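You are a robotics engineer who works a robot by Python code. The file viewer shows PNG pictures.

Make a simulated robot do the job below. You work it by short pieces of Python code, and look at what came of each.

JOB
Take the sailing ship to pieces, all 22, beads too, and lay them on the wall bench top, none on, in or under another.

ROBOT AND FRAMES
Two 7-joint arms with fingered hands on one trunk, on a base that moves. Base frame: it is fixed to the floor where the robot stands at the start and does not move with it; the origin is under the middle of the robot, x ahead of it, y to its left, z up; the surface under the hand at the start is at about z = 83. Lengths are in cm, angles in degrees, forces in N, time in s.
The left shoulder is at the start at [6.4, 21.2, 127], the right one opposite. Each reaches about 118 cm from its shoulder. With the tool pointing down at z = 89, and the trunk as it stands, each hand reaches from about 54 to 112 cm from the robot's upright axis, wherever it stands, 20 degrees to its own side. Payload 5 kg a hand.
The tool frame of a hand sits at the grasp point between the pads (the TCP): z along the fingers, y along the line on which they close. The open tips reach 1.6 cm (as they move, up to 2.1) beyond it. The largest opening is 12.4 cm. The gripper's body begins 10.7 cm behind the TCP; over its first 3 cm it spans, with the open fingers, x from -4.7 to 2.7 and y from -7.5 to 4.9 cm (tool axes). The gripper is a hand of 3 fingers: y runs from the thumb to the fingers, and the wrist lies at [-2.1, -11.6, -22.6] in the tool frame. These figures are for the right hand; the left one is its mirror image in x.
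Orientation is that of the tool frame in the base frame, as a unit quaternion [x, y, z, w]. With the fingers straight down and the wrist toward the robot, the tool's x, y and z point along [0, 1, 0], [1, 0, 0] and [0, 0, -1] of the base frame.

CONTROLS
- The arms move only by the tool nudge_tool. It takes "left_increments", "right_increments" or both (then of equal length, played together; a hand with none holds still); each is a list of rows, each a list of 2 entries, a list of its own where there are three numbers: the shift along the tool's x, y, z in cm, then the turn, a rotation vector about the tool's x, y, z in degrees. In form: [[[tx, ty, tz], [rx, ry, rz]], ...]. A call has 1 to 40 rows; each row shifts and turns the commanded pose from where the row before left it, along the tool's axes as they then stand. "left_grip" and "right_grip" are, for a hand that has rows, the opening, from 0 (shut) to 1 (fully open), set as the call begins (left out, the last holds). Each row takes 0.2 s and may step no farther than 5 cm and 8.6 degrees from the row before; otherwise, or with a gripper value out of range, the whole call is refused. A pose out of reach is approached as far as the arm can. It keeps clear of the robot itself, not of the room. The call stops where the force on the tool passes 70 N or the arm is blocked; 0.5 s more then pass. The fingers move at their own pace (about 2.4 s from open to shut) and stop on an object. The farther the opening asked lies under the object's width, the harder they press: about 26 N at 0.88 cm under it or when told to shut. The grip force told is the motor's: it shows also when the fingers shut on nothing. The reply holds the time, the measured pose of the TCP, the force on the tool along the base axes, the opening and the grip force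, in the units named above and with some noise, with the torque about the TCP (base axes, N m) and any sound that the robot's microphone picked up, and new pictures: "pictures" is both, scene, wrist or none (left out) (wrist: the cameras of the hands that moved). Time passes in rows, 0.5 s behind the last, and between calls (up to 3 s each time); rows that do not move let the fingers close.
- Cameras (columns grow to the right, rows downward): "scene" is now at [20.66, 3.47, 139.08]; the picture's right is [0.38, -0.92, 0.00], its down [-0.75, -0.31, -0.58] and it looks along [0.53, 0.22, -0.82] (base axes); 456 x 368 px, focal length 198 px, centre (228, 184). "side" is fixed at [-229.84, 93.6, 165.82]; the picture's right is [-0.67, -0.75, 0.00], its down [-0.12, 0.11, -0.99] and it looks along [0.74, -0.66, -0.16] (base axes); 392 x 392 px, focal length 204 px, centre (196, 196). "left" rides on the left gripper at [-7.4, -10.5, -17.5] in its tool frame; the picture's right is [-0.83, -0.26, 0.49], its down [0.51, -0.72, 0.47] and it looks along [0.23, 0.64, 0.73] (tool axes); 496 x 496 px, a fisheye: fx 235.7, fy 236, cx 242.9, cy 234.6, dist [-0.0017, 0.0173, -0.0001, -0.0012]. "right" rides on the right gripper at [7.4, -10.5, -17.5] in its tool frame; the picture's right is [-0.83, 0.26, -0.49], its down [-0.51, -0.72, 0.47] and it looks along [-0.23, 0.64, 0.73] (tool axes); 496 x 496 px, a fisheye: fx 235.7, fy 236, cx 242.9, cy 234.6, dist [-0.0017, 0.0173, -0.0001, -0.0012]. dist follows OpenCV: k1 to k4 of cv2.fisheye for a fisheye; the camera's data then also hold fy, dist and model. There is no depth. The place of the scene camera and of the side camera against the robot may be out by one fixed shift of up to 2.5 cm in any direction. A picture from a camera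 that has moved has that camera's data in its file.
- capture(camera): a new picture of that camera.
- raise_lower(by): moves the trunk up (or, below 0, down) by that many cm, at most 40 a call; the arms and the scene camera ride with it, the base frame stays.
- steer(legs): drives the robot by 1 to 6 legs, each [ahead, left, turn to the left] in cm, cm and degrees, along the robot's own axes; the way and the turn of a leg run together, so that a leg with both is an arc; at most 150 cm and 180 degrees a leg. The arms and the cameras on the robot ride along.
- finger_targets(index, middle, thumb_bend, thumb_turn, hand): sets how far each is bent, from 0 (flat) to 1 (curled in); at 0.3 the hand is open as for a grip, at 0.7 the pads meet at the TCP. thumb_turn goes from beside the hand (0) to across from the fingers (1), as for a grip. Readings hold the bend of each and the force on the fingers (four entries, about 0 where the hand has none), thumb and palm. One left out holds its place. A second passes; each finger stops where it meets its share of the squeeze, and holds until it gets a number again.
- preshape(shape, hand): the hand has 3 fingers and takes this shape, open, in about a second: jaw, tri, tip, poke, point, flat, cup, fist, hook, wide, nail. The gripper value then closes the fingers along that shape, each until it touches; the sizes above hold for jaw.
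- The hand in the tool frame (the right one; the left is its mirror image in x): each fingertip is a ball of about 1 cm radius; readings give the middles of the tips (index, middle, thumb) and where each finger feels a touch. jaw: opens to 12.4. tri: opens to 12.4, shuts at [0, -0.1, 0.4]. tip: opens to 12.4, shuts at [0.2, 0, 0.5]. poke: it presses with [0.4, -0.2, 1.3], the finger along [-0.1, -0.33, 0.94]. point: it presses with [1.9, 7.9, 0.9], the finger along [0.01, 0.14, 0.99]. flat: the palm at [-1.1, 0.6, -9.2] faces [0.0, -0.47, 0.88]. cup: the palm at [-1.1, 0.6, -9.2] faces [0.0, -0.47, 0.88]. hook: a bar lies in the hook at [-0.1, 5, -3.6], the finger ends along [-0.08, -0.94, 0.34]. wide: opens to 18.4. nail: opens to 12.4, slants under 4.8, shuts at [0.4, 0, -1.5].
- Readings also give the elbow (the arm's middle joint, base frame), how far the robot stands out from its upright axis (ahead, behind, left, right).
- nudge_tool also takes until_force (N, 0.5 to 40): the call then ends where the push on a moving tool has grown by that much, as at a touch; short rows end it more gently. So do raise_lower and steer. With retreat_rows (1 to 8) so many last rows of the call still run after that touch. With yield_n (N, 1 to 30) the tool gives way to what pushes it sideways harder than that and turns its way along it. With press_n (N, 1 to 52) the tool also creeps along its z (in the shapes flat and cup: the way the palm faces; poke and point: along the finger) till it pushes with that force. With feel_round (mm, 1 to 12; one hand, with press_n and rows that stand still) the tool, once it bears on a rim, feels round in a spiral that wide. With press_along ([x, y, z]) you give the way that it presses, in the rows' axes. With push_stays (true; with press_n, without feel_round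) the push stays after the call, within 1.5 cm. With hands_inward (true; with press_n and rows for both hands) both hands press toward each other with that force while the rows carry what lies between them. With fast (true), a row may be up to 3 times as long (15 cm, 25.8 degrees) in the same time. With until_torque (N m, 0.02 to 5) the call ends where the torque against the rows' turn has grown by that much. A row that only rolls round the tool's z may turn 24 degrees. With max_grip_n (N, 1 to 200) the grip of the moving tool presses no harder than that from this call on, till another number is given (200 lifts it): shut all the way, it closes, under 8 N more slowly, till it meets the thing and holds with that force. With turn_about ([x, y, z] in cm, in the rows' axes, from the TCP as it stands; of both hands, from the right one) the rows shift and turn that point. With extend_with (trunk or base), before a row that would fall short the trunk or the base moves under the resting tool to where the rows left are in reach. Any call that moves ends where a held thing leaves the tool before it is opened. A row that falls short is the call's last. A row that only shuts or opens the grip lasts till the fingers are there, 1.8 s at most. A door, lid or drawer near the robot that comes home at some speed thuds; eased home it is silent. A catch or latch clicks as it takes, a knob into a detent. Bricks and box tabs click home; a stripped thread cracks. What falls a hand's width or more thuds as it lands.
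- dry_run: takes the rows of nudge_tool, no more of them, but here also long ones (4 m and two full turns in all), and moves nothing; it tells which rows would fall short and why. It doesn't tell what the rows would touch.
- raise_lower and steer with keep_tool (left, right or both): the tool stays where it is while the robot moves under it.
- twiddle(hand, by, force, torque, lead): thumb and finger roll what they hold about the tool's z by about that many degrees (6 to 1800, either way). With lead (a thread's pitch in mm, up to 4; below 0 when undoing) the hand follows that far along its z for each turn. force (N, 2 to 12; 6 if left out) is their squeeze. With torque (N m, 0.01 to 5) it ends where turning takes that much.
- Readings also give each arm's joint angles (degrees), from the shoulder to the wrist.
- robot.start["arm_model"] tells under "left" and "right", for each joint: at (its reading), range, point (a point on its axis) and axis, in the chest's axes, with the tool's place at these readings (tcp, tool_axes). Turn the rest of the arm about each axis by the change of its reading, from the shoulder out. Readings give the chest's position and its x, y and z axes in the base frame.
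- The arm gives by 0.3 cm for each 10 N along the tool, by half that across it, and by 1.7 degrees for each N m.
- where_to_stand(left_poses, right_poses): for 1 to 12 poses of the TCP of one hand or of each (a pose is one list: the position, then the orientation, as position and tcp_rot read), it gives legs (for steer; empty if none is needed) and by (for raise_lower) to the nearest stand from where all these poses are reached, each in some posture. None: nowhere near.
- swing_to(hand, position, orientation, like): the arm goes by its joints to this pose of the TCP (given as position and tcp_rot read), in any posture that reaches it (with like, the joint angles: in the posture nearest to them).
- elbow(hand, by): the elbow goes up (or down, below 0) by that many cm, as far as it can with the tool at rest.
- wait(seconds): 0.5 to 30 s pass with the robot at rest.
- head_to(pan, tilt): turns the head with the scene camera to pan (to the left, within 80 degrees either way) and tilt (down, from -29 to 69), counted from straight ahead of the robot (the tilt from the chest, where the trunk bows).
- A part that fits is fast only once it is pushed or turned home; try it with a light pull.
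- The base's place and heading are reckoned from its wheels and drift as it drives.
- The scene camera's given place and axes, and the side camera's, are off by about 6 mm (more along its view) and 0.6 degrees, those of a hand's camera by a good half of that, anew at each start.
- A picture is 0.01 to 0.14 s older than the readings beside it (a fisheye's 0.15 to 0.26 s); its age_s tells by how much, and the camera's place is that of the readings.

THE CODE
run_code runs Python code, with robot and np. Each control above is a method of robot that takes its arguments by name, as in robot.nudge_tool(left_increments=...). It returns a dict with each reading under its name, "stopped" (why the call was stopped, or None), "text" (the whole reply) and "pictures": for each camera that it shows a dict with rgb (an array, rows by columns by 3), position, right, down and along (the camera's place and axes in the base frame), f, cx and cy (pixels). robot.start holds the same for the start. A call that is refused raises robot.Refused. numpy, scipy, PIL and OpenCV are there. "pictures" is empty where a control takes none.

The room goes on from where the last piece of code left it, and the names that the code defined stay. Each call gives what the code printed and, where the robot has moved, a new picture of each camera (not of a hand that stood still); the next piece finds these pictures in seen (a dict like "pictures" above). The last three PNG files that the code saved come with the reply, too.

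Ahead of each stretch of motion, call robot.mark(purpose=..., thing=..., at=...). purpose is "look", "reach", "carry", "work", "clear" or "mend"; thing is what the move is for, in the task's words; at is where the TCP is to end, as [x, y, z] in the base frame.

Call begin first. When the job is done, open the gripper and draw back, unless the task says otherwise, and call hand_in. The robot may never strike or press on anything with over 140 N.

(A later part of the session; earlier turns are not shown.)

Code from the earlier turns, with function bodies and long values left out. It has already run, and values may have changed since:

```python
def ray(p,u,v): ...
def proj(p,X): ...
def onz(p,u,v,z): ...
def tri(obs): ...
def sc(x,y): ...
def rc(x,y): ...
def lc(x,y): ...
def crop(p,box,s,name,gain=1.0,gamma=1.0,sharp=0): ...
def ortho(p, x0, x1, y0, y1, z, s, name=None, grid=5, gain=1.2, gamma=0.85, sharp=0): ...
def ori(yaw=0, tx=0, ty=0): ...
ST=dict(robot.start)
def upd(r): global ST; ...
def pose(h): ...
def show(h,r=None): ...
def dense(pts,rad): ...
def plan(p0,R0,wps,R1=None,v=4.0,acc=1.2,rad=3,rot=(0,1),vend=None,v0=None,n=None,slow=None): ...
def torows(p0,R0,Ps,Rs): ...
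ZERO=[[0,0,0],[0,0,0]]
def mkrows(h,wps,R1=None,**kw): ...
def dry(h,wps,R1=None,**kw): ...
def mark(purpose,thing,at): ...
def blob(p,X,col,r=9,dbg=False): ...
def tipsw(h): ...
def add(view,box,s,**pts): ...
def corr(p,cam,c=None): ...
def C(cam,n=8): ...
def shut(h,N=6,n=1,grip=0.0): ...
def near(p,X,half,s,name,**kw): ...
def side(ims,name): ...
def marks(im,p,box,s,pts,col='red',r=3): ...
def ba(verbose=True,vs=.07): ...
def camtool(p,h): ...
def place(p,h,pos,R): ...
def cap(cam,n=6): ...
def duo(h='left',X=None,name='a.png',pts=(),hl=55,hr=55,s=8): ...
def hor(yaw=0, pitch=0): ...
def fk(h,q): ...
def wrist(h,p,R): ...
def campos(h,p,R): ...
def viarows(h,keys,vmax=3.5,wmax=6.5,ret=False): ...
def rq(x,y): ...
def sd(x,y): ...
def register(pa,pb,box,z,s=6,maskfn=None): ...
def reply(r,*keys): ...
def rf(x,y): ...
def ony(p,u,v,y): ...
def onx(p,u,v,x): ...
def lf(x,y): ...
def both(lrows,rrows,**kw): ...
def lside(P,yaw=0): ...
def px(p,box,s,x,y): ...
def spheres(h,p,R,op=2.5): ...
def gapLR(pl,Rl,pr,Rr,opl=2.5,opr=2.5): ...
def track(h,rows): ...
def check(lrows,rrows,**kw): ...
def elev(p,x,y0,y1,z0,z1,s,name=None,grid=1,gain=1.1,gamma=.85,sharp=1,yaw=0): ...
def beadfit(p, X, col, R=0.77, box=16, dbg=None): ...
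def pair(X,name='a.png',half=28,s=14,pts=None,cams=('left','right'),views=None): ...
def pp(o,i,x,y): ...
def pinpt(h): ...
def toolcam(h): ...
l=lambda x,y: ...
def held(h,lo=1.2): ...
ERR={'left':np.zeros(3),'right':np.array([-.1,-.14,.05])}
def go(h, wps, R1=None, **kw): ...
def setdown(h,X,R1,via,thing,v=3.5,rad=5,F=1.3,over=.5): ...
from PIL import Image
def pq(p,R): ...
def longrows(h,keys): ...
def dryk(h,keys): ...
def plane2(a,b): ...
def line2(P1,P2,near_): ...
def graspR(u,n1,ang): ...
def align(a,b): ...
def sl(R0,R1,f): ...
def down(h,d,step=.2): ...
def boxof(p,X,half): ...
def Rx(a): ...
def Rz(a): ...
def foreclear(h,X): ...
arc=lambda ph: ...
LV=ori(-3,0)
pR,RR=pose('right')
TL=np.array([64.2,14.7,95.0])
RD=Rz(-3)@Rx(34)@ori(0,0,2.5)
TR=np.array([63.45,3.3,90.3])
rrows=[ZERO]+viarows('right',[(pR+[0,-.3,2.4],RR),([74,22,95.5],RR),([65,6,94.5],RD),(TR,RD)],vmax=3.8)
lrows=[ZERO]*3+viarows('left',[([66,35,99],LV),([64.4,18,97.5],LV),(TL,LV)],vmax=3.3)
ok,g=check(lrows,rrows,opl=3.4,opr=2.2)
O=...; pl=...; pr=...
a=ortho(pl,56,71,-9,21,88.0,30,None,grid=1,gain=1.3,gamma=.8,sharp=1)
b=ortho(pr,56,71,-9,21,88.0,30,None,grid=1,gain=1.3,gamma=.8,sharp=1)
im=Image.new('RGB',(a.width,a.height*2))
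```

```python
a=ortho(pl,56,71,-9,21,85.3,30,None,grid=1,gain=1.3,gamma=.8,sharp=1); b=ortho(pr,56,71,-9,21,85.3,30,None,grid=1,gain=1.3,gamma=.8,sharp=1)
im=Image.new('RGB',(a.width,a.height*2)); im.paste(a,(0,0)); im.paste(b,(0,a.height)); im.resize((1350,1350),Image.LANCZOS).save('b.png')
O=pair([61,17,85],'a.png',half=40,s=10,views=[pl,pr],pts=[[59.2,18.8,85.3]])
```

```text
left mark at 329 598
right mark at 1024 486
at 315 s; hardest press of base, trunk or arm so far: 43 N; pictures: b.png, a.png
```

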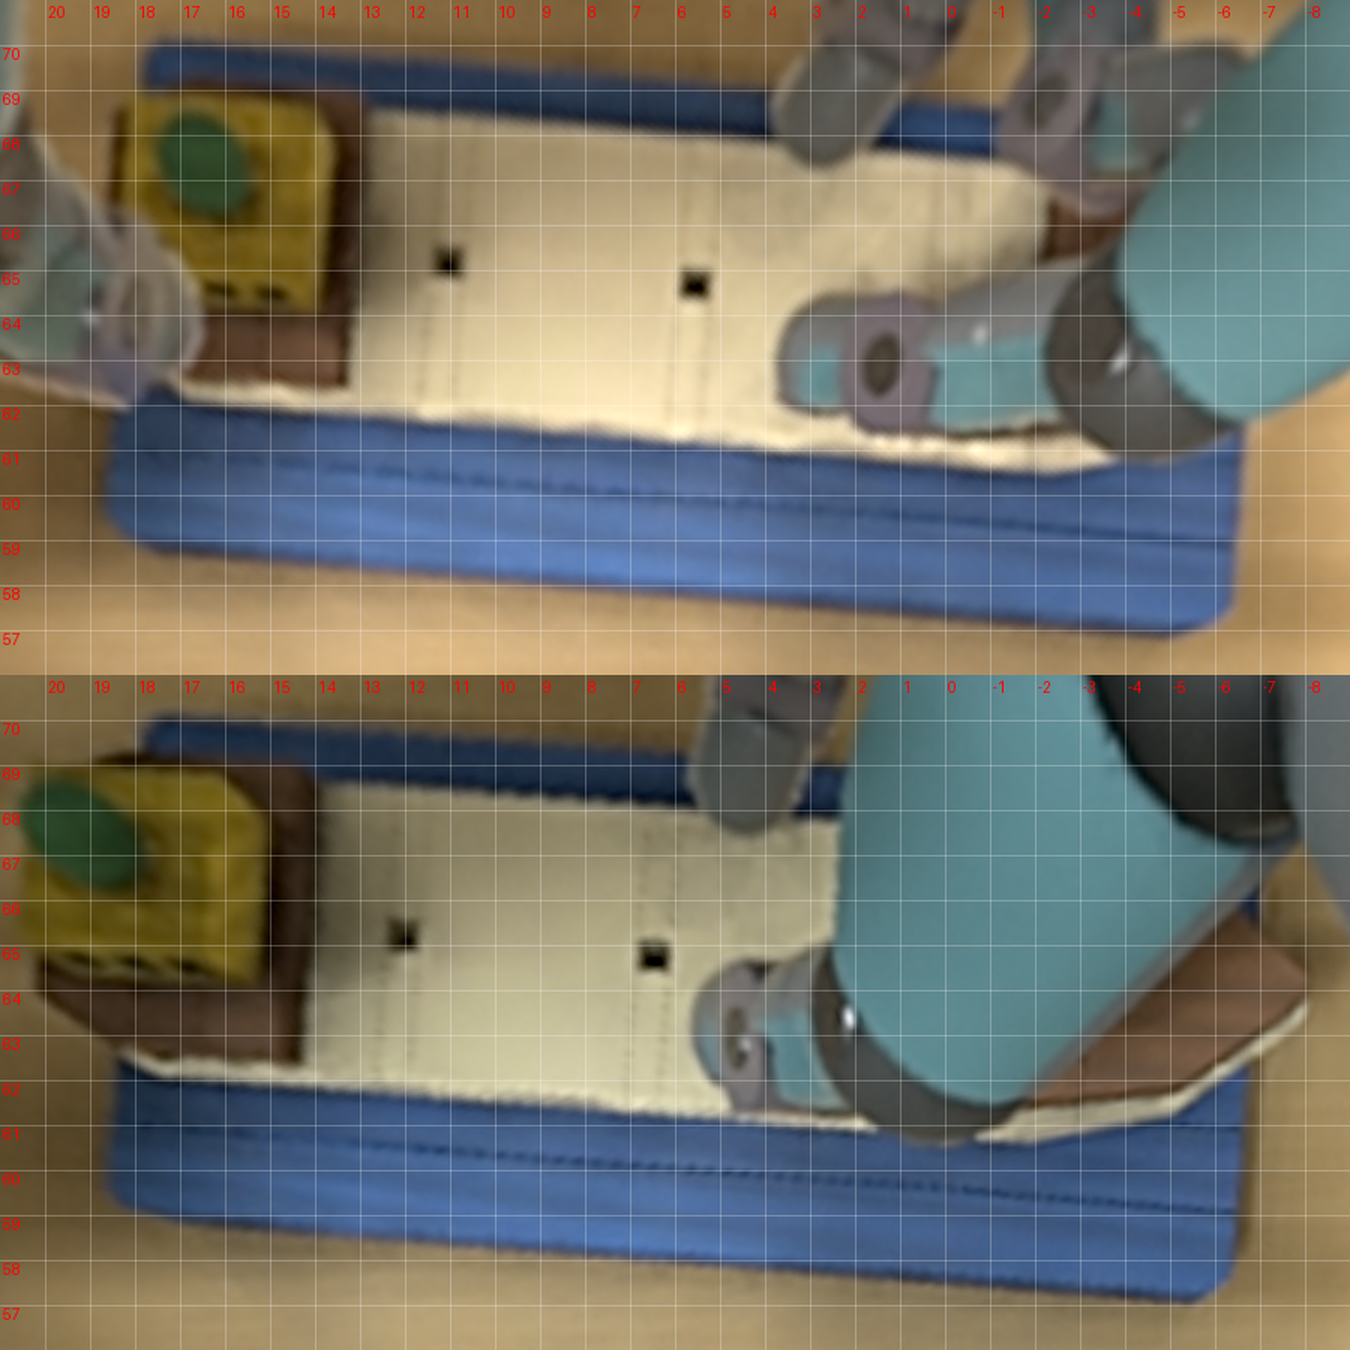

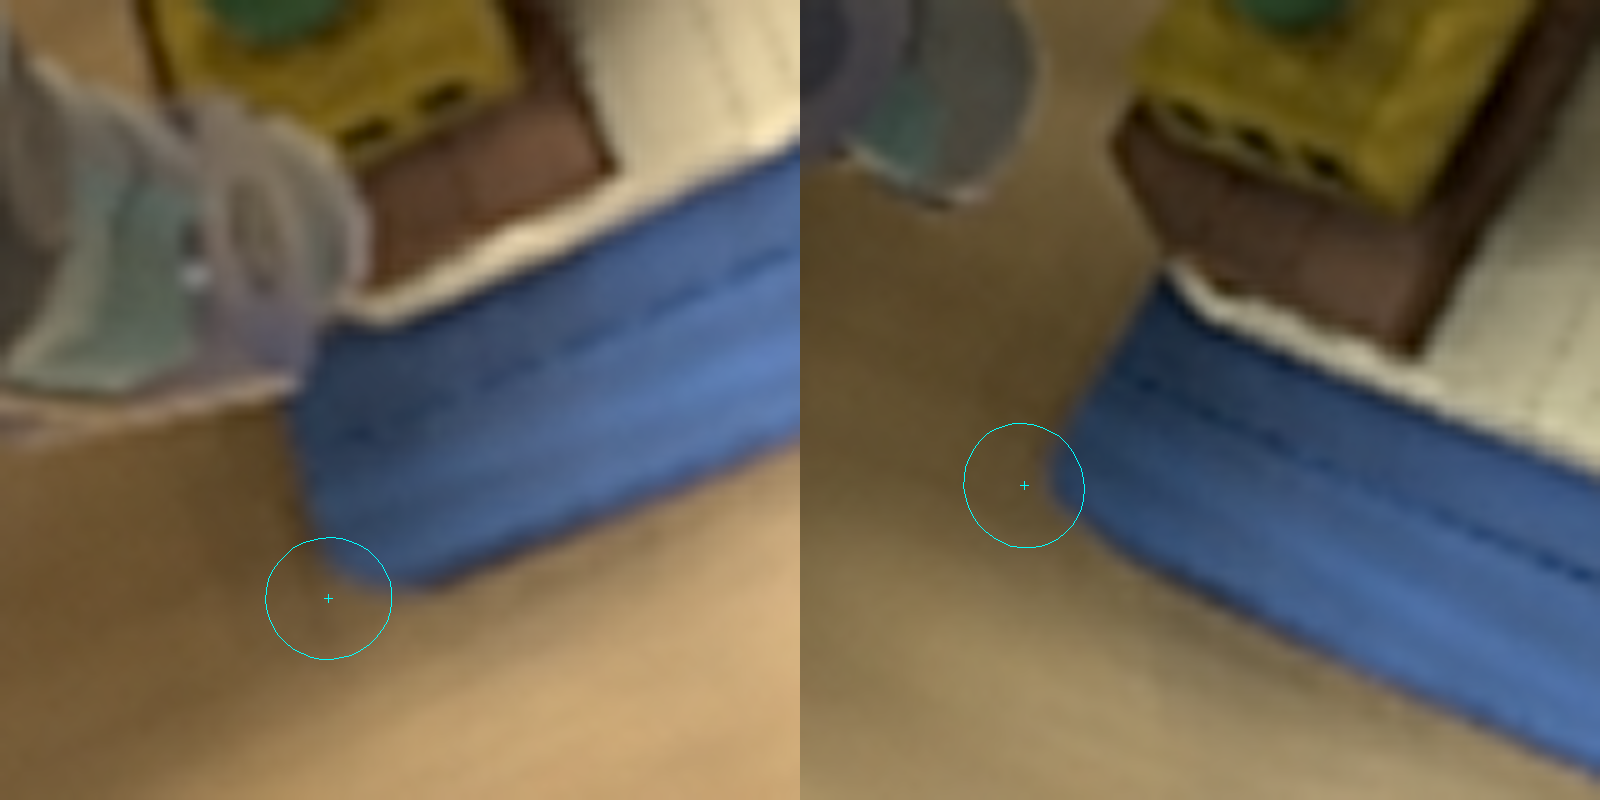

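```python
pR,RR=pose('right'); RB=Rz(-4.3)@Rx(33)@ori(0,0,-3); ERR['right']=np.zeros(3); ERR['left']=np.zeros(3)
mark('reach','blue base',[63.35,3.4,87.5])
go('right',[[63.4,3.0,91.6]],RB,v=1.2,quiet=True)
r=upd(robot.preshape(shape='jaw',hand='right'))
LV=ori(-4.3,0); TR=np.array([63.35,3.4,87.9]); TL=np.array([64.2,13.7,87.3])
rrows=[ZERO]*3+viarows('right',[(TR,RB)],vmax=.9); lrows=[ZERO]*1+viarows('left',[([64.2,13.8,91.5],LV),(TL,LV)],vmax=1.3)
ok,g=check(lrows,rrows,opl=4.8,opr=4.4)
if ok and g>0:
    r=both(lrows,rrows,left_grip=.63,right_grip=.545,until_force=5); print(tipsw('left'),tipsw('right'))
    pl=C('left',8); pr=C('right',8)
    O=pair([63.8,9,87],'a.png',half=110,s=3.7,views=[pl,pr],pts=[[64.35,14.68,90.87]])
```

```text
gaps [1. 1. 1. 1. 1. 0. 0. 0. 0. 0. 0.]
every row is in reach
left t 322.5 pos [64.37 13.81 87.22] rot [ 0.08 -0.08 -4.62] F [-1.1, 0.1, 0.3] T [-0.01, -0.01, 0.01] gap 7.71 grip 0.1 ff [0.0, 0.0, 0.0, 0.1, 0.0, 0.1] stop None []
right t 322.5 pos [63.28  3.46 87.81] rot [32.88 -4.27 -5.26] F [0.8, 0.3, 0.5] T [0.0, -0.01, 0.01] gap 6.79 grip 0.0 ff [0.1, 0.0, 0.0, 0.0, 0.0, 0.1] stop None []
[[69.19 12.6  86.73]
 [69.4  14.96 86.7 ]
 [59.35 14.22 86.86]] [[67.65  3.97 88.06]
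 [67.57  1.95 86.69]
 [58.84  4.25 87.3 ]]
left mark at 120 460
right mark at 1006 273
at 323 s; hardest press of base, trunk or arm so far: 43 N; pictures: scene, right, left, side, a.png
```

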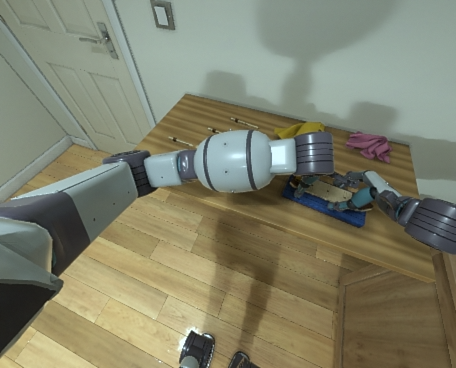

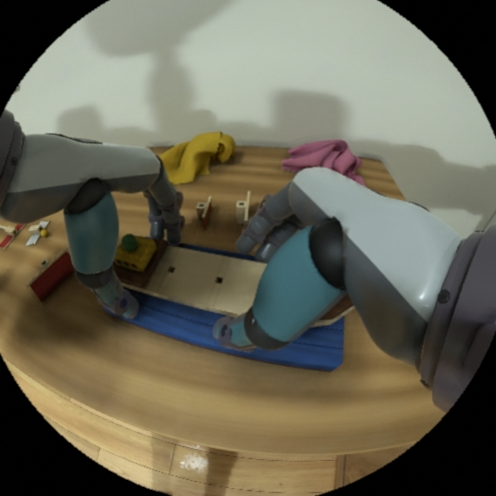

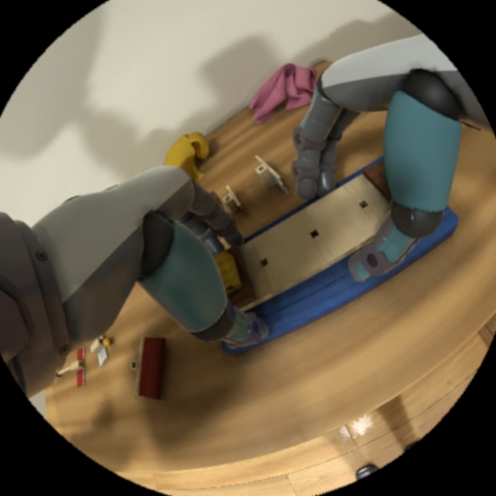

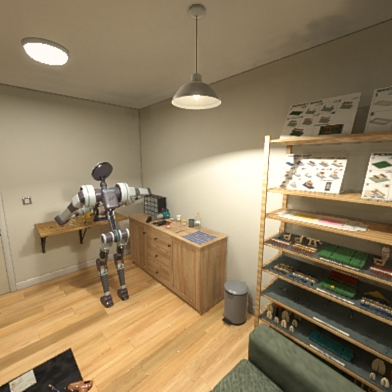

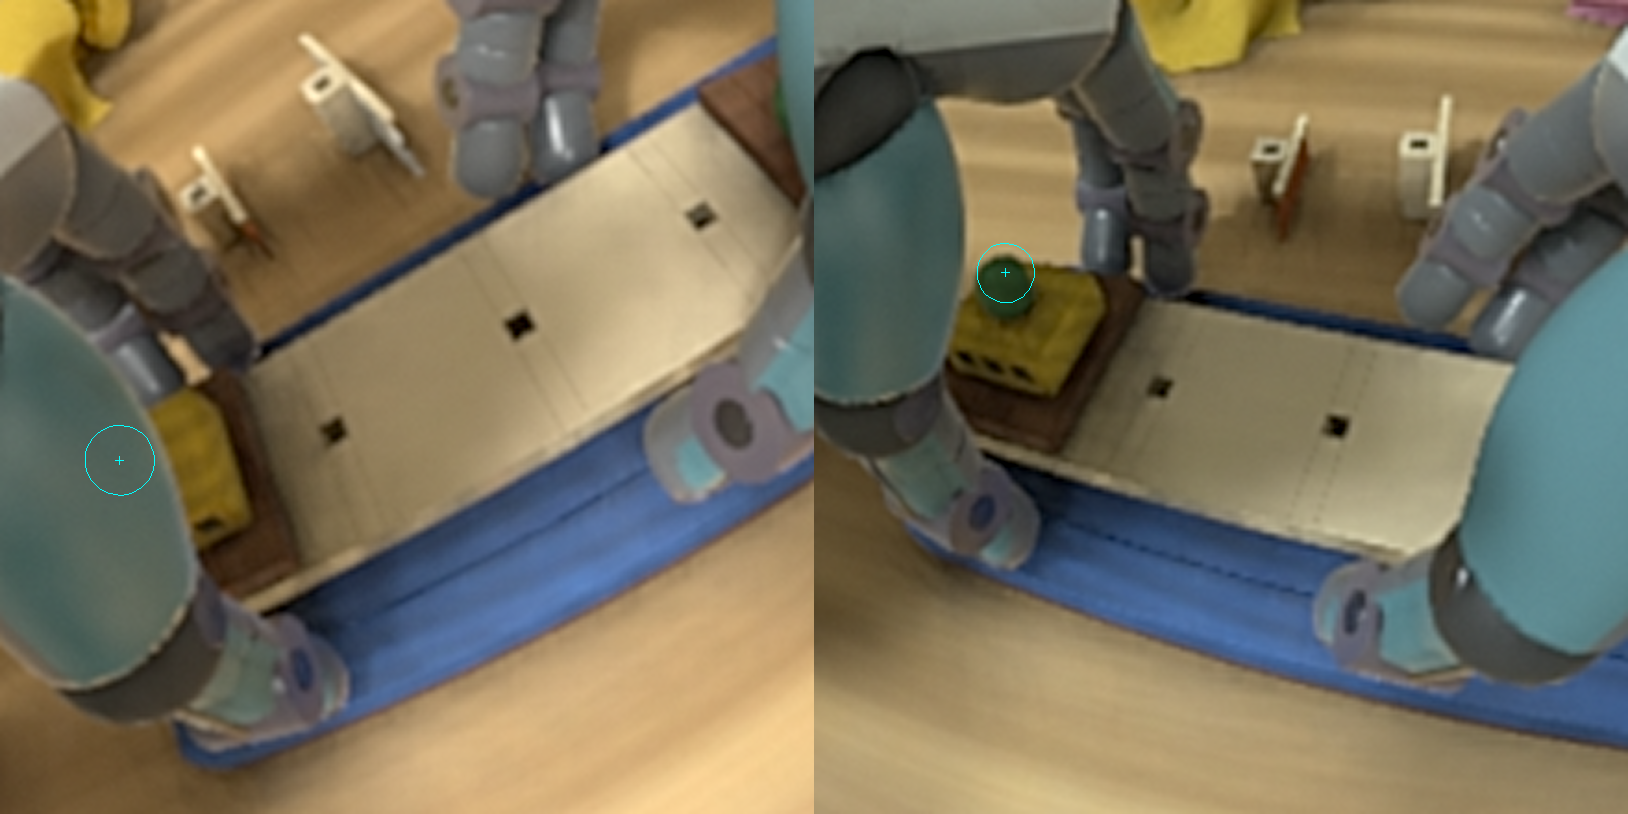

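```python
print(tri([pp(O,0,334,431),pp(O,1,1160,386)]),tri([pp(O,0,519,325),pp(O,1,1336,426)]))
print('near deck top edge',tri([pp(O,0,300,570),pp(O,1,1060,452)]))
pR,RR=pose('right'); dn=(RR.T@np.array([0,0,-1.])).tolist(); mark('work','blue base',pR-[0,0,.5])
w=(RR.T@np.array([0,-1.1,0])).tolist()
r=upd(robot.nudge_tool(right_increments=[[[0,0,0],w]]*3+[ZERO]*3,press_n=22,press_along=dn,push_stays=True)); show('right'); print(ST['right_touch'],tipsw('right'))
```

```text
(array([63.82, 10.7 , 87.84]), array([0.11, 0.11])) (array([63.49,  5.8 , 87.69]), array([0.1, 0.1]))
near deck top edge (array([61.5 , 12.98, 87.34]), array([0.06, 0.06]))
right t 324.2 pos [63.25  3.3  87.51] rot [32.98 -7.32 -4.11] F [-0.6, -2.6, 23.8] T [-0.08, 0.22, 0.15] gap 6.66 grip 0.0 ff [0.1, 9.4, 0.0, 0.0, 13.5, 0.0] stop None []
[None, [-2.14, 4.12, 1.6], [-0.64, -4.83, 1.5]] [[67.6   3.83 88.  ]
 [67.53  1.83 86.69]
 [58.92  4.04 86.91]]
at 324 s; hardest press of base, trunk or arm so far: 43 N; pictures: scene, right, side
```

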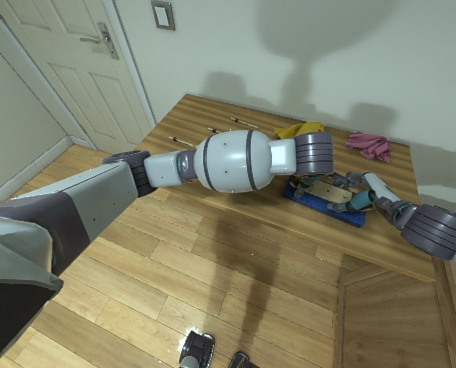

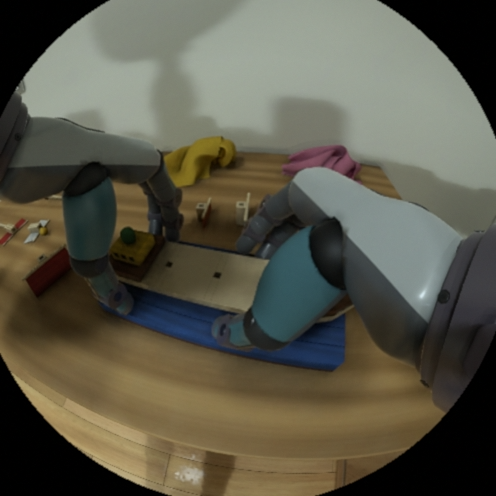

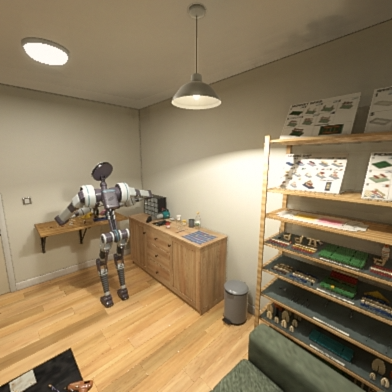

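```python
mark('reach','deck',pose('left')[0])
shut('left',12,n=3); print(ST['left_touch']); show('right')
pL,RL=pose('left'); mark('work','stern green bead',pL+[0,0,.4])
r=upd(robot.nudge_tool(left_increments=[[[0,0,-.08],[0,0,0]]]*5+[ZERO]*2,until_force=12)); show('left'); show('right'); print(ST['left_mean force'],tipsw('left'))
pl=C('left',8); pr=C('right',8)
O=pair([63.5,13,88.5],'a.png',half=55,s=7,views=[pl,pr],pts=[[64.25,14.68,90.8]])
```

```text
left t 327.2 pos [64.31 13.84 87.19] rot [ 0.08 -0.24 -4.46] F [-2.4, -1.0, 0.1] T [0.0, -0.09, 0.06] gap 4.29 grip 12.3 ff [5.1, 3.1, 0.0, 0.1, 11.3, 0.0] stop None ['heard: pop, pop']
  tips [[67.04, 12.83, 86.84], [67.39, 15.16, 86.77], [61.3, 13.98, 86.92]]
[[-0.95, 2.41, 0.27], [1.52, 2.37, 0.46], [-0.13, -2.78, -0.72]]
right t 327.2 pos [63.3   3.33 87.56] rot [33.08 -7.08 -4.53] F [-0.5, -0.1, 22.5] T [0.06, 0.52, -0.02] gap 6.77 grip 0.1 ff [0.0, 6.0, 0.0, 0.0, 16.5, 0.0] stop None ['heard: pop, pop']
left t 328.9 pos [64.33 13.82 87.5 ] rot [ 0.    0.   -4.46] F [-3.1, -1.4, -8.0] T [-0.01, -0.13, 0.03] gap 4.27 grip 12.2 ff [5.1, 3.1, 0.0, 0.0, 13.0, 0.1] stop None []
right t 328.9 pos [63.32  3.43 87.47] rot [33.14 -6.99 -4.6 ] F [-1.5, -0.7, 23.5] T [0.09, 0.46, -0.12] gap 6.74 grip 0.0 ff [0.0, 6.8, 0.0, 0.0, 16.2, 0.0] stop None []
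[-2.93, -1.03, -6.89] [[67.02 12.74 87.14]
 [67.41 15.14 87.07]
 [61.25 13.93 87.23]]
left mark at 163 346
right mark at 1034 227
at 329 s; hardest press of base, trunk or arm so far: 43 N; pictures: scene, left, side, a.png
```

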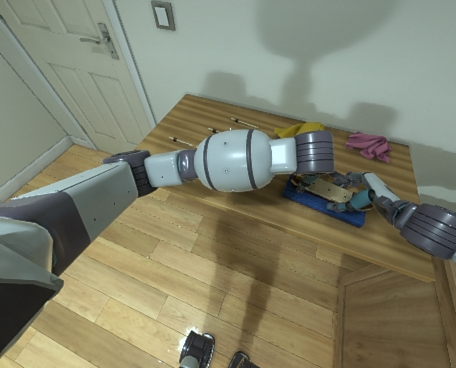

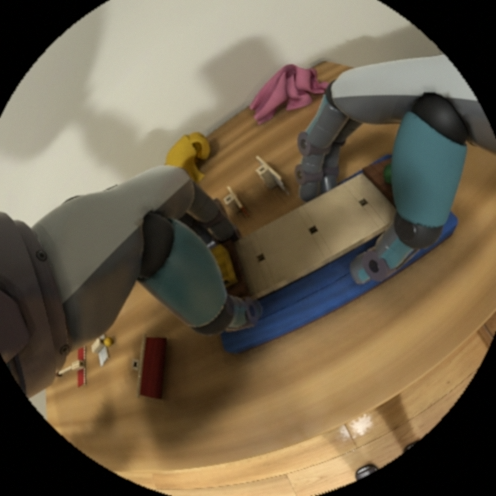

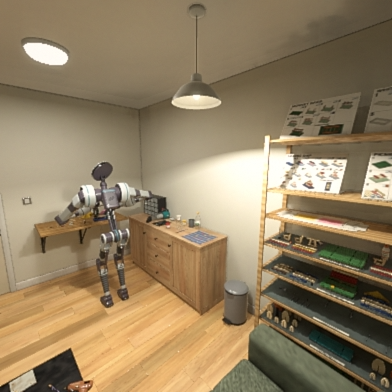

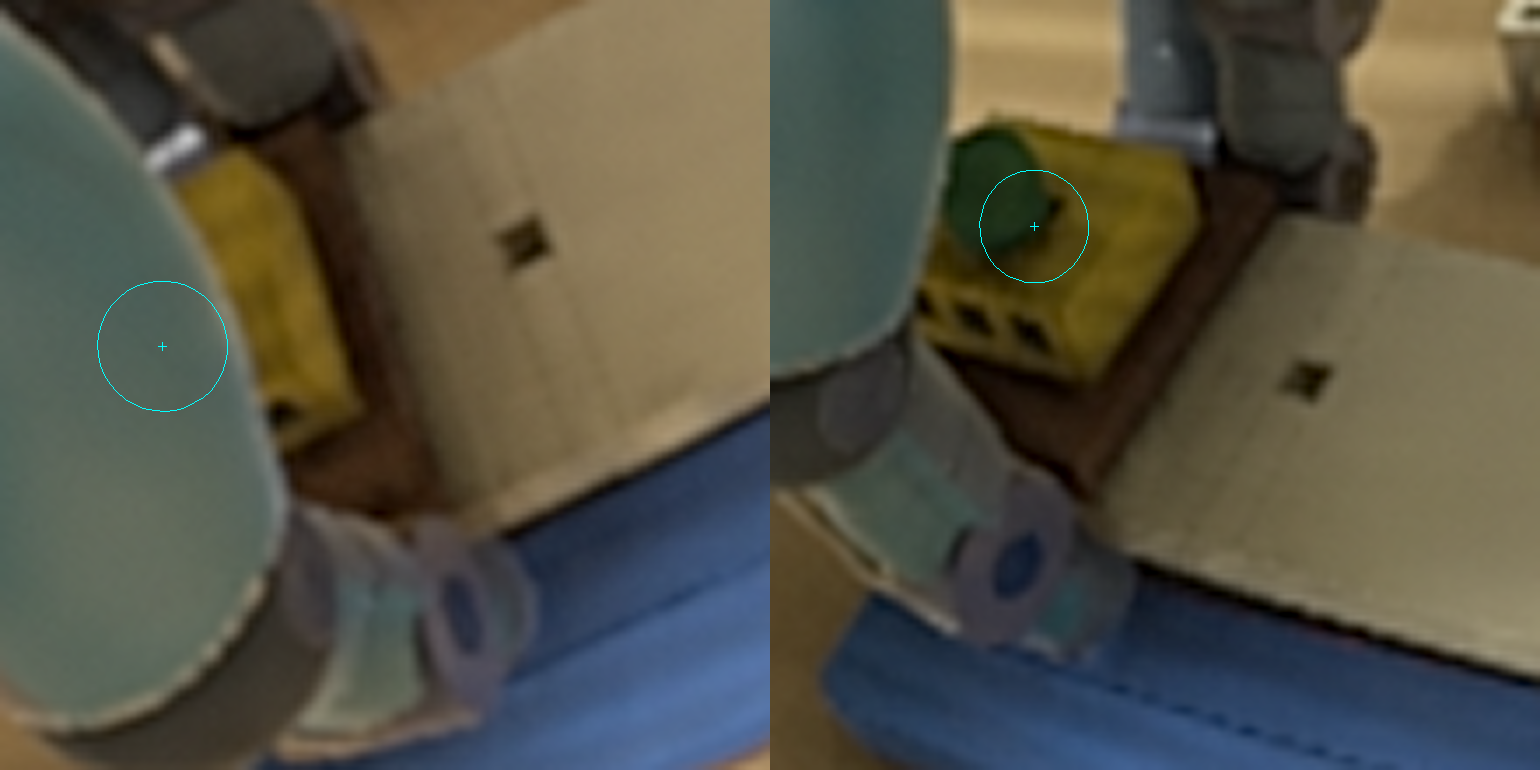

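```python
pl=C('left',14); pr=C('right',14); ps=C('scene',10)
a=crop(pr,(95,205,205,325),8,None,1.9,.75,1); b=crop(pl,(330,140,450,270),7,None,1.7,.75,1); side([a,b],'a.png')
a=crop(pr,(250,280,370,380),7,None,1.9,.75,1); b=crop(ps,(280,150,400,240),7,None,1.2,.85,1); side([a,b],'b.png')
crop(pl,(200,150,470,370),5,'c.png',1.5,.8,1)
print(ST['left_touch'])
```

```text
[[-0.89, 2.51, 0.03], [1.45, 2.26, 0.38], [-0.06, -2.86, -0.76]]
at 329 s; hardest press of base, trunk or arm so far: 43 N; pictures: a.png, b.png, c.png
```

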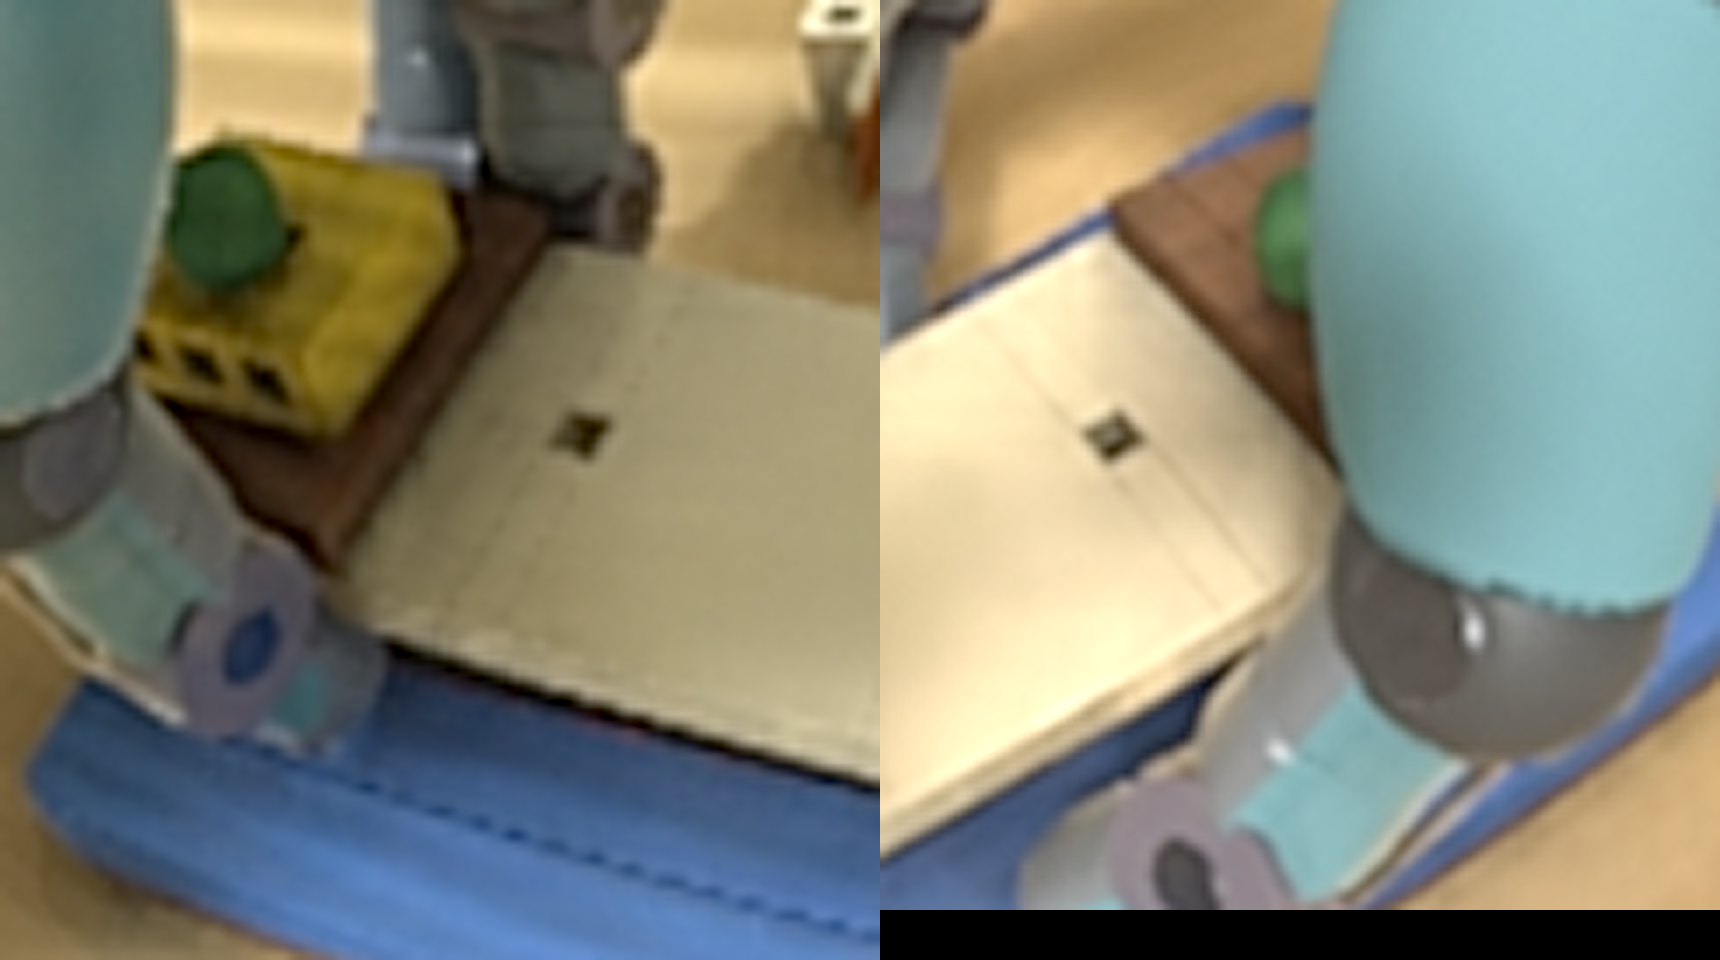

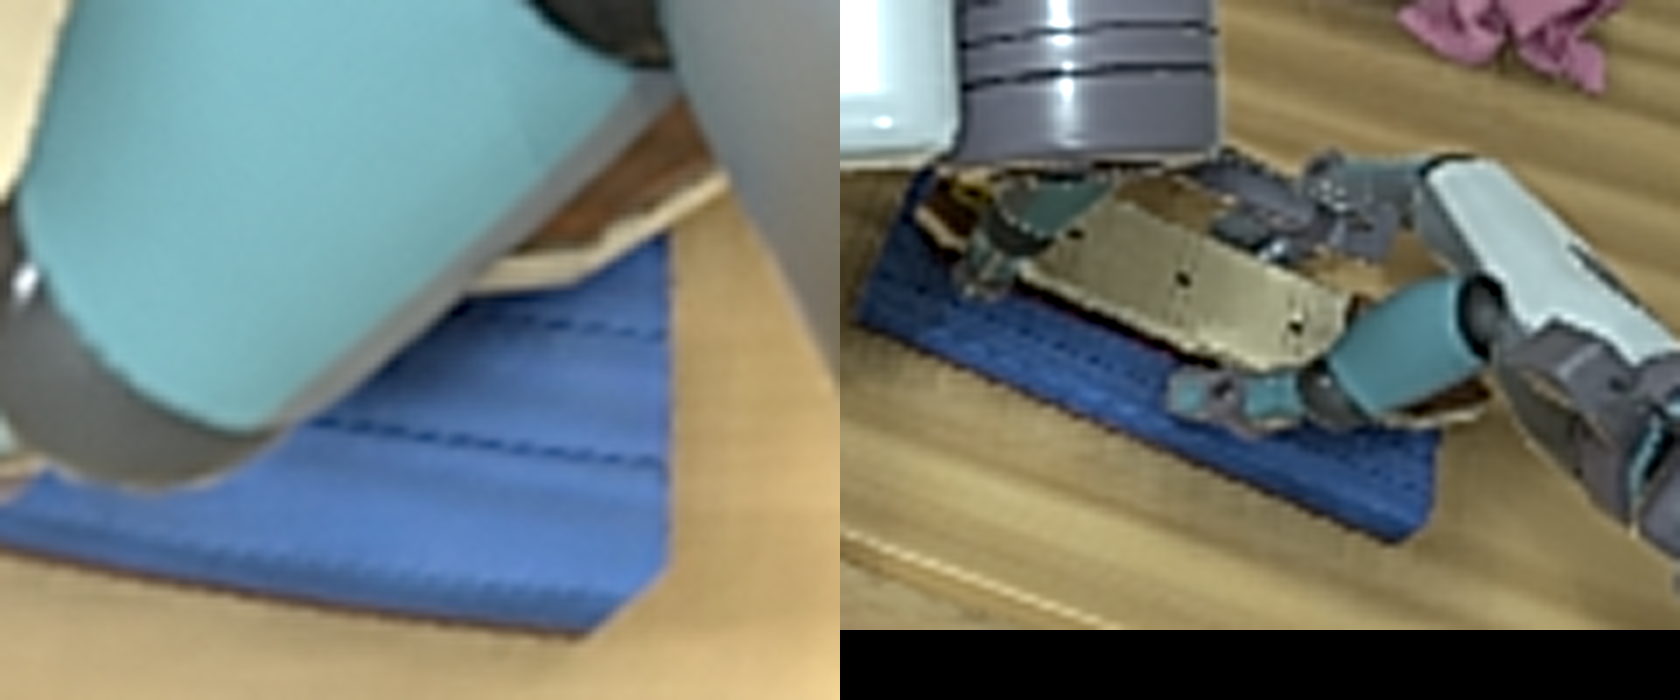

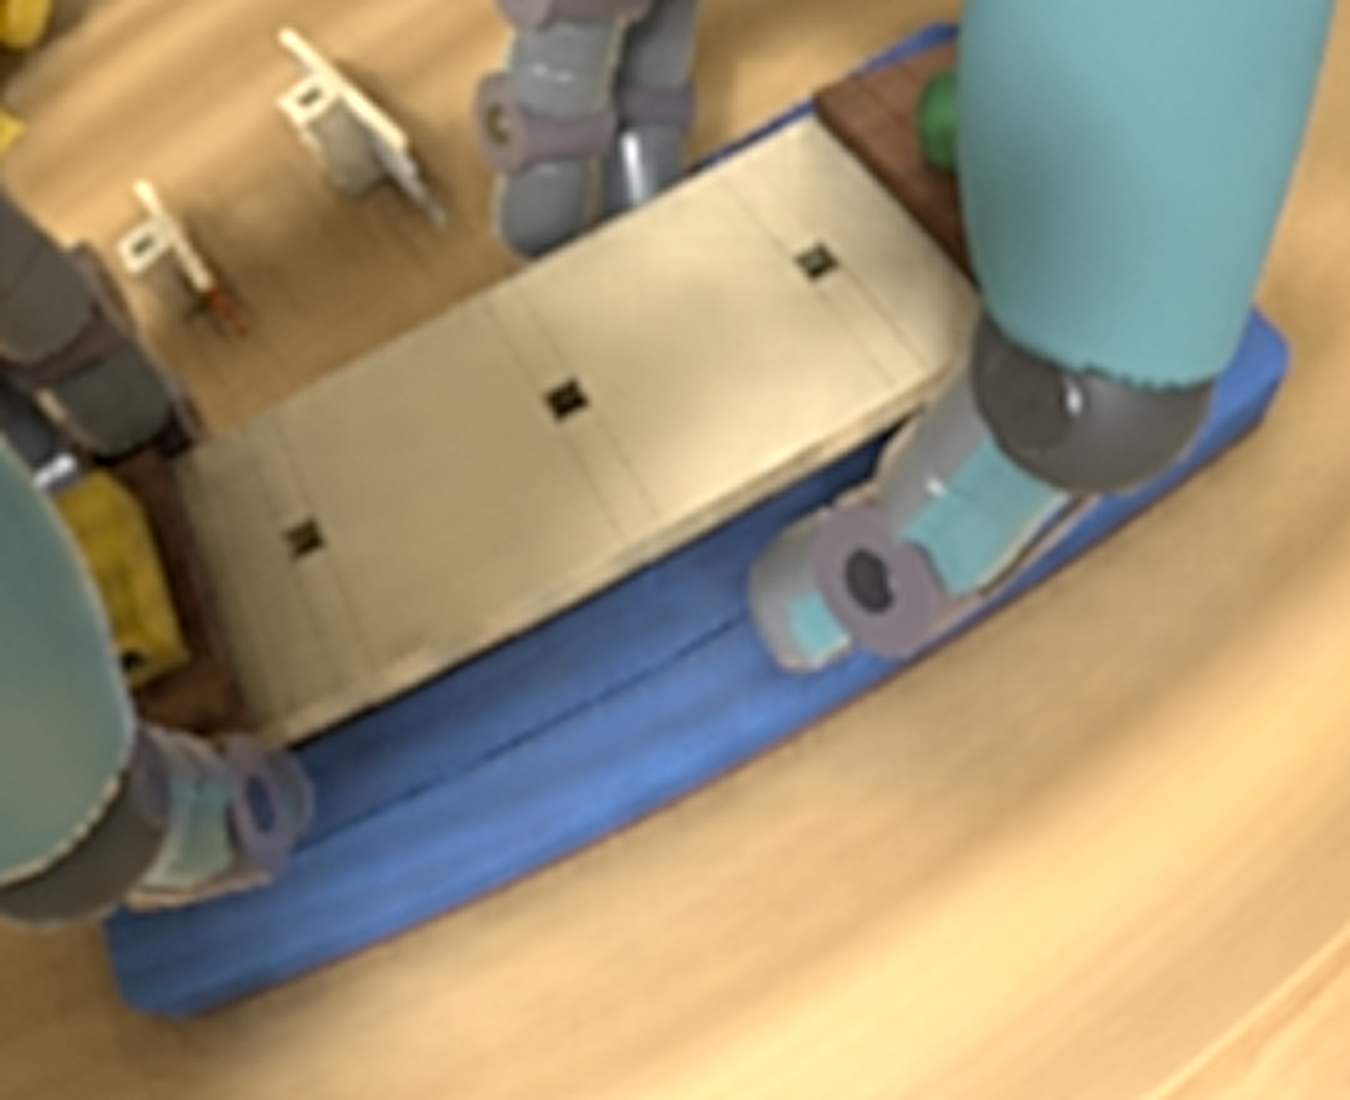

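```python
O=pair([63.6,8,88.5],'a.png',half=80,s=5,views=[pl,pr],pts=[[63.6,8,88.5]])
def dark(p,X,r=6):
    u_,v_=proj(p,np.array(X)); a=np.asarray(p['rgb'],float).mean(2); x0,y0=int(u_)-r,int(v_)-r; b=a[y0:y0+2*r+1,x0:x0+2*r+1]; w=np.clip(np.median(b)*.8-b,0,None); yy,xx=np.mgrid[:2*r+1,:2*r+1]; return (p,x0+(w*xx).sum()/w.sum(),y0+(w*yy).sum()/w.sum())
for X in ([63.9,10.7,88.8],[63.55,5.75,88.5]):
    print(tri([dark(pl,X),dark(pr,X)]),tri([dark(pl,X),dark(ps,X,3)]))
X=[63.2,.75,88.2]; print(tri([dark(pl,X),dark(ps,X,3)]),onx(*dark(pl,X),63.2))
for X in ([63.9,10.7,88.8],[63.55,5.75,88.5]): print('left only',onx(*dark(pl,X),X[0]))
q=lambda x,y:(pr,95+x/8-.5,205+y/8-.5)
print('bead on x=64.0',onx(*q(222,215),64.0))
print('cabin near-bow bottom',tri([q(335,437),(pl,200+188/5-.5,150+665/5-.5)]))
print('qd far-bow top',tri([q(548,205),(pl,200+165/5-.5,150+447/5-.5)]))
```

```text
left mark at 404 403
right mark at 1203 404
(array([63.77, 10.61, 89.09]), array([0.06, 0.06])) (array([64.35, 10.75, 88.18]), array([0.09, 0.09]))
(array([63.46,  5.77, 88.67]), array([0.05, 0.05])) (array([63.88,  5.67, 88.05]), array([0.05, 0.05]))
(array([63.53,  0.54, 87.56]), array([0., 0.])) [63.2   0.75 88.11]
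left only [63.9  10.62 89.  ]
left only [63.55  5.75 88.62]
bead on x=64.0 [64.   14.88 91.71]
cabin near-bow bottom (array([62.32, 12.94, 90.12]), array([0.02, 0.02]))
qd far-bow top (array([66.27, 11.84, 90.22]), array([0.01, 0.01]))
at 329 s; hardest press of base, trunk or arm so far: 43 N; pictures: a.png
```

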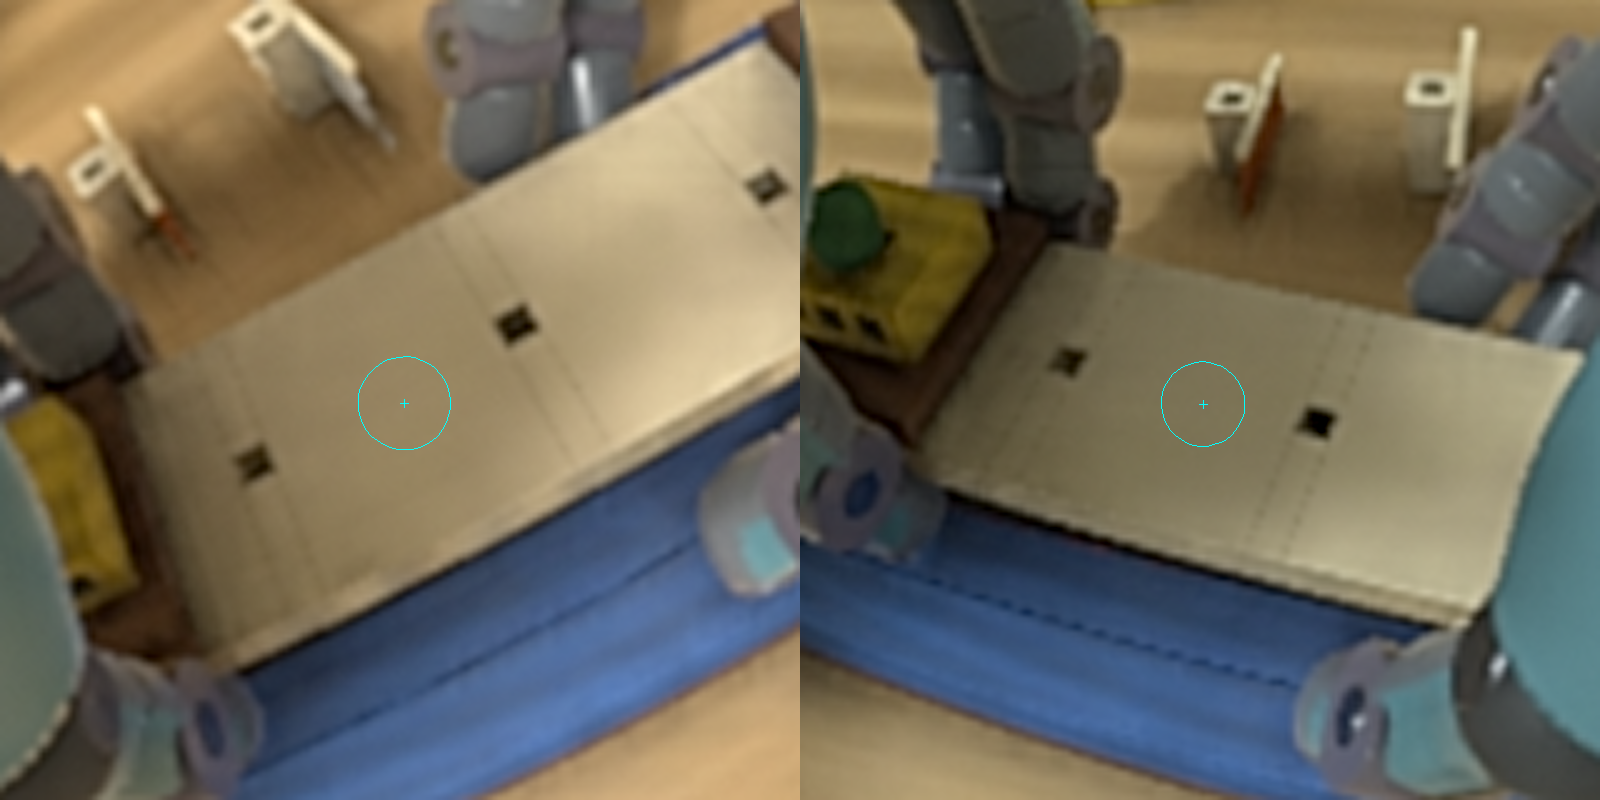

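```python
pR,RR=pose('right'); RB2=Rz(-4.3)@Rx(35)@ori(0,0,1.5); TR=np.array([63.37,4.3,88.2])
print((TR+np.array([[.85,4,.45],[-1.6,4,.5],[0,-4,.3]])@RB2.T).round(2))
lrows=[[[0,0,.125],[0,0,0]]]*2
rrows=[ZERO]*2+viarows('right',[(pR+[0,.1,.55],sl(RR,RB2,.15)),(TR,RB2)],vmax=.5,wmax=3)
ok,g=check(lrows,rrows,opl=3,opr=4.4)
if ok and g>-.3:
    mark('mend','deck',TR)
    r=both(lrows,rrows+[ZERO]); print(tipsw('right'),ST['left_mean force'])
```

```text
[[67.42  5.01 88.23]
 [67.27  3.04 86.79]
 [59.38  4.71 88.04]]
gaps [0. 0. 0. 0. 1. 1. 1. 1. 1.]
every row is in reach
left t 331.1 pos [64.55 13.8  87.37] rot [ 0.    0.   -4.46] F [-4.2, 1.7, -3.2] T [0.0, -0.1, 0.02] gap 4.26 grip 11.6 ff [4.4, 3.0, 0.0, 0.1, 11.5, 0.0] stop None []
right t 331.1 pos [63.66  4.09 87.76] rot [34.12 -1.56 -3.12] F [2.5, -2.8, 11.0] T [-0.19, -0.52, -0.11] gap 6.84 grip 0.0 ff [0.1, 11.2, 0.1, 0.0, 0.0, 0.1] stop None []
[[68.01  4.81 87.87]
 [67.99  2.85 86.54]
 [59.22  4.53 87.36]] [-2.93, -1.03, -6.89]
at 331 s; hardest press of base, trunk or arm so far: 43 N; pictures: scene, right, side
```

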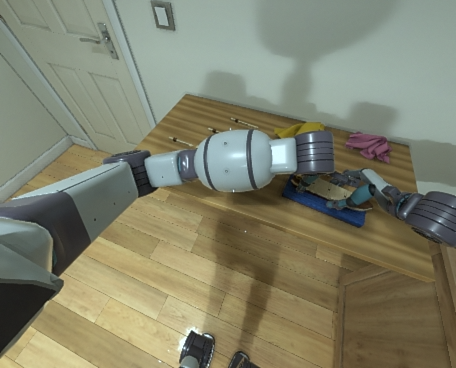

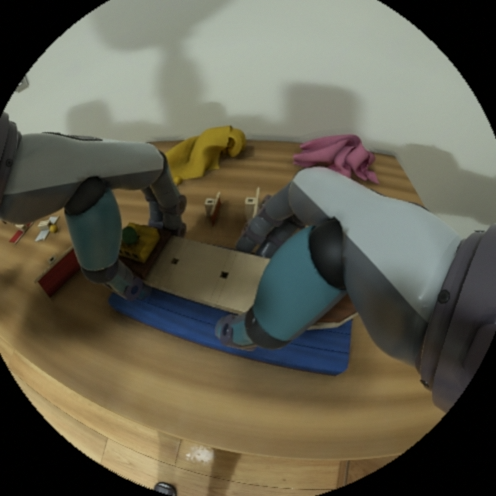

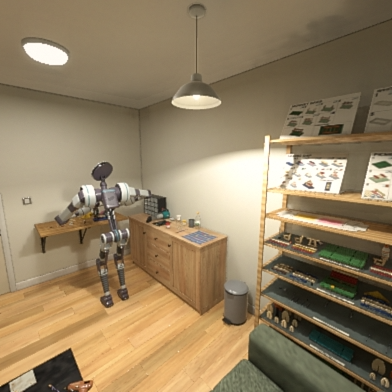

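```python
import inspect
show('left');show('right');print(tipsw('left').round(2),tipsw('right').round(2))
print(ST['left_finger forces'],ST['right_finger forces']); print([k for k in ST.keys()])
L=C('left',10);Rr=C('right',10);S=C('scene',10)
near(L,np.array([64.0,10,88.5]),110,4,'a.png')
near(Rr,np.array([64.0,8,88.5]),110,4,'b.png')
near(S,np.array([64.0,8,88.5]),50,9,'c.png')
```

```text
left t 331.1 pos [64.55 13.8  87.37] rot [ 0.    0.   -4.46] F [-4.2, 1.7, -3.2] T [0.0, -0.1, 0.02] gap 4.26 grip 11.6 ff [4.4, 3.0, 0.0, 0.1, 11.5, 0.0] stop None []
right t 331.1 pos [63.66  4.09 87.76] rot [34.12 -1.56 -3.12] F [2.5, -2.8, 11.0] T [-0.19, -0.52, -0.11] gap 6.84 grip 0.0 ff [0.1, 11.2, 0.1, 0.0, 0.0, 0.1] stop None []
[[67.16 12.8  86.97]
 [67.54 15.13 86.95]
 [61.47 13.91 87.1 ]] [[68.01  4.81 87.87]
 [67.99  2.85 86.54]
 [59.22  4.53 87.36]]
[4.4, 3.0, 0.0, 0.1, 11.5, 0.0] [0.1, 11.2, 0.1, 0.0, 0.0, 0.1]
['stopped', 'text', 'time_s', 'left_position', 'left_tcp_rot', 'left_ft_force', 'left_wrist_torque', 'left_finger_gap', 'left_grasp_force', 'left_shape', 'left_bend', 'left_finger forces', 'left_fingertips', 'left_joint angles', 'left_elbow', 'right_position', 'right_tcp_rot', 'right_ft_force', 'right_wrist_torque', 'right_finger_gap', 'right_grasp_force', 'right_shape', 'right_bend', 'right_finger forces', 'right_fingertips', 'right_joint angles', 'right_elbow', 'trunk travel left (down, up)', 'robot x, y, heading', 'stands out', 'chest position', 'chest axes', 'head pan, tilt', 'pictures', 'arm_model', "left joints allow a turn about the tool's z of", 'left_mean force', 'right_mean force', 'left_touch', "right joints allow a turn about the tool's z of", 'right_touch', 'stopped in row 7 (right hand)', 'stopped in row 4 (right hand)', 'stopped in row 1 (right hand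)', 'stopped in row 3 (left hand)', 'stopped in row 5 (right hand)', 'the right forearm leant on something, up to 5 N', 'the right forearm leant on something, up to 43 N', 'hardest press of base, trunk or arm so far', 'the right forearm leant on something, up to 44 N', 'right_still pressing with', 'heard', 'stopped in row 3 (right hand)']
a.png box (158, 146) s 4
b.png box (92, 158) s 4
c.png box (271, 135) s 9
at 331 s; hardest press of base, trunk or arm so far: 43 N; pictures: a.png, b.png, c.png
```

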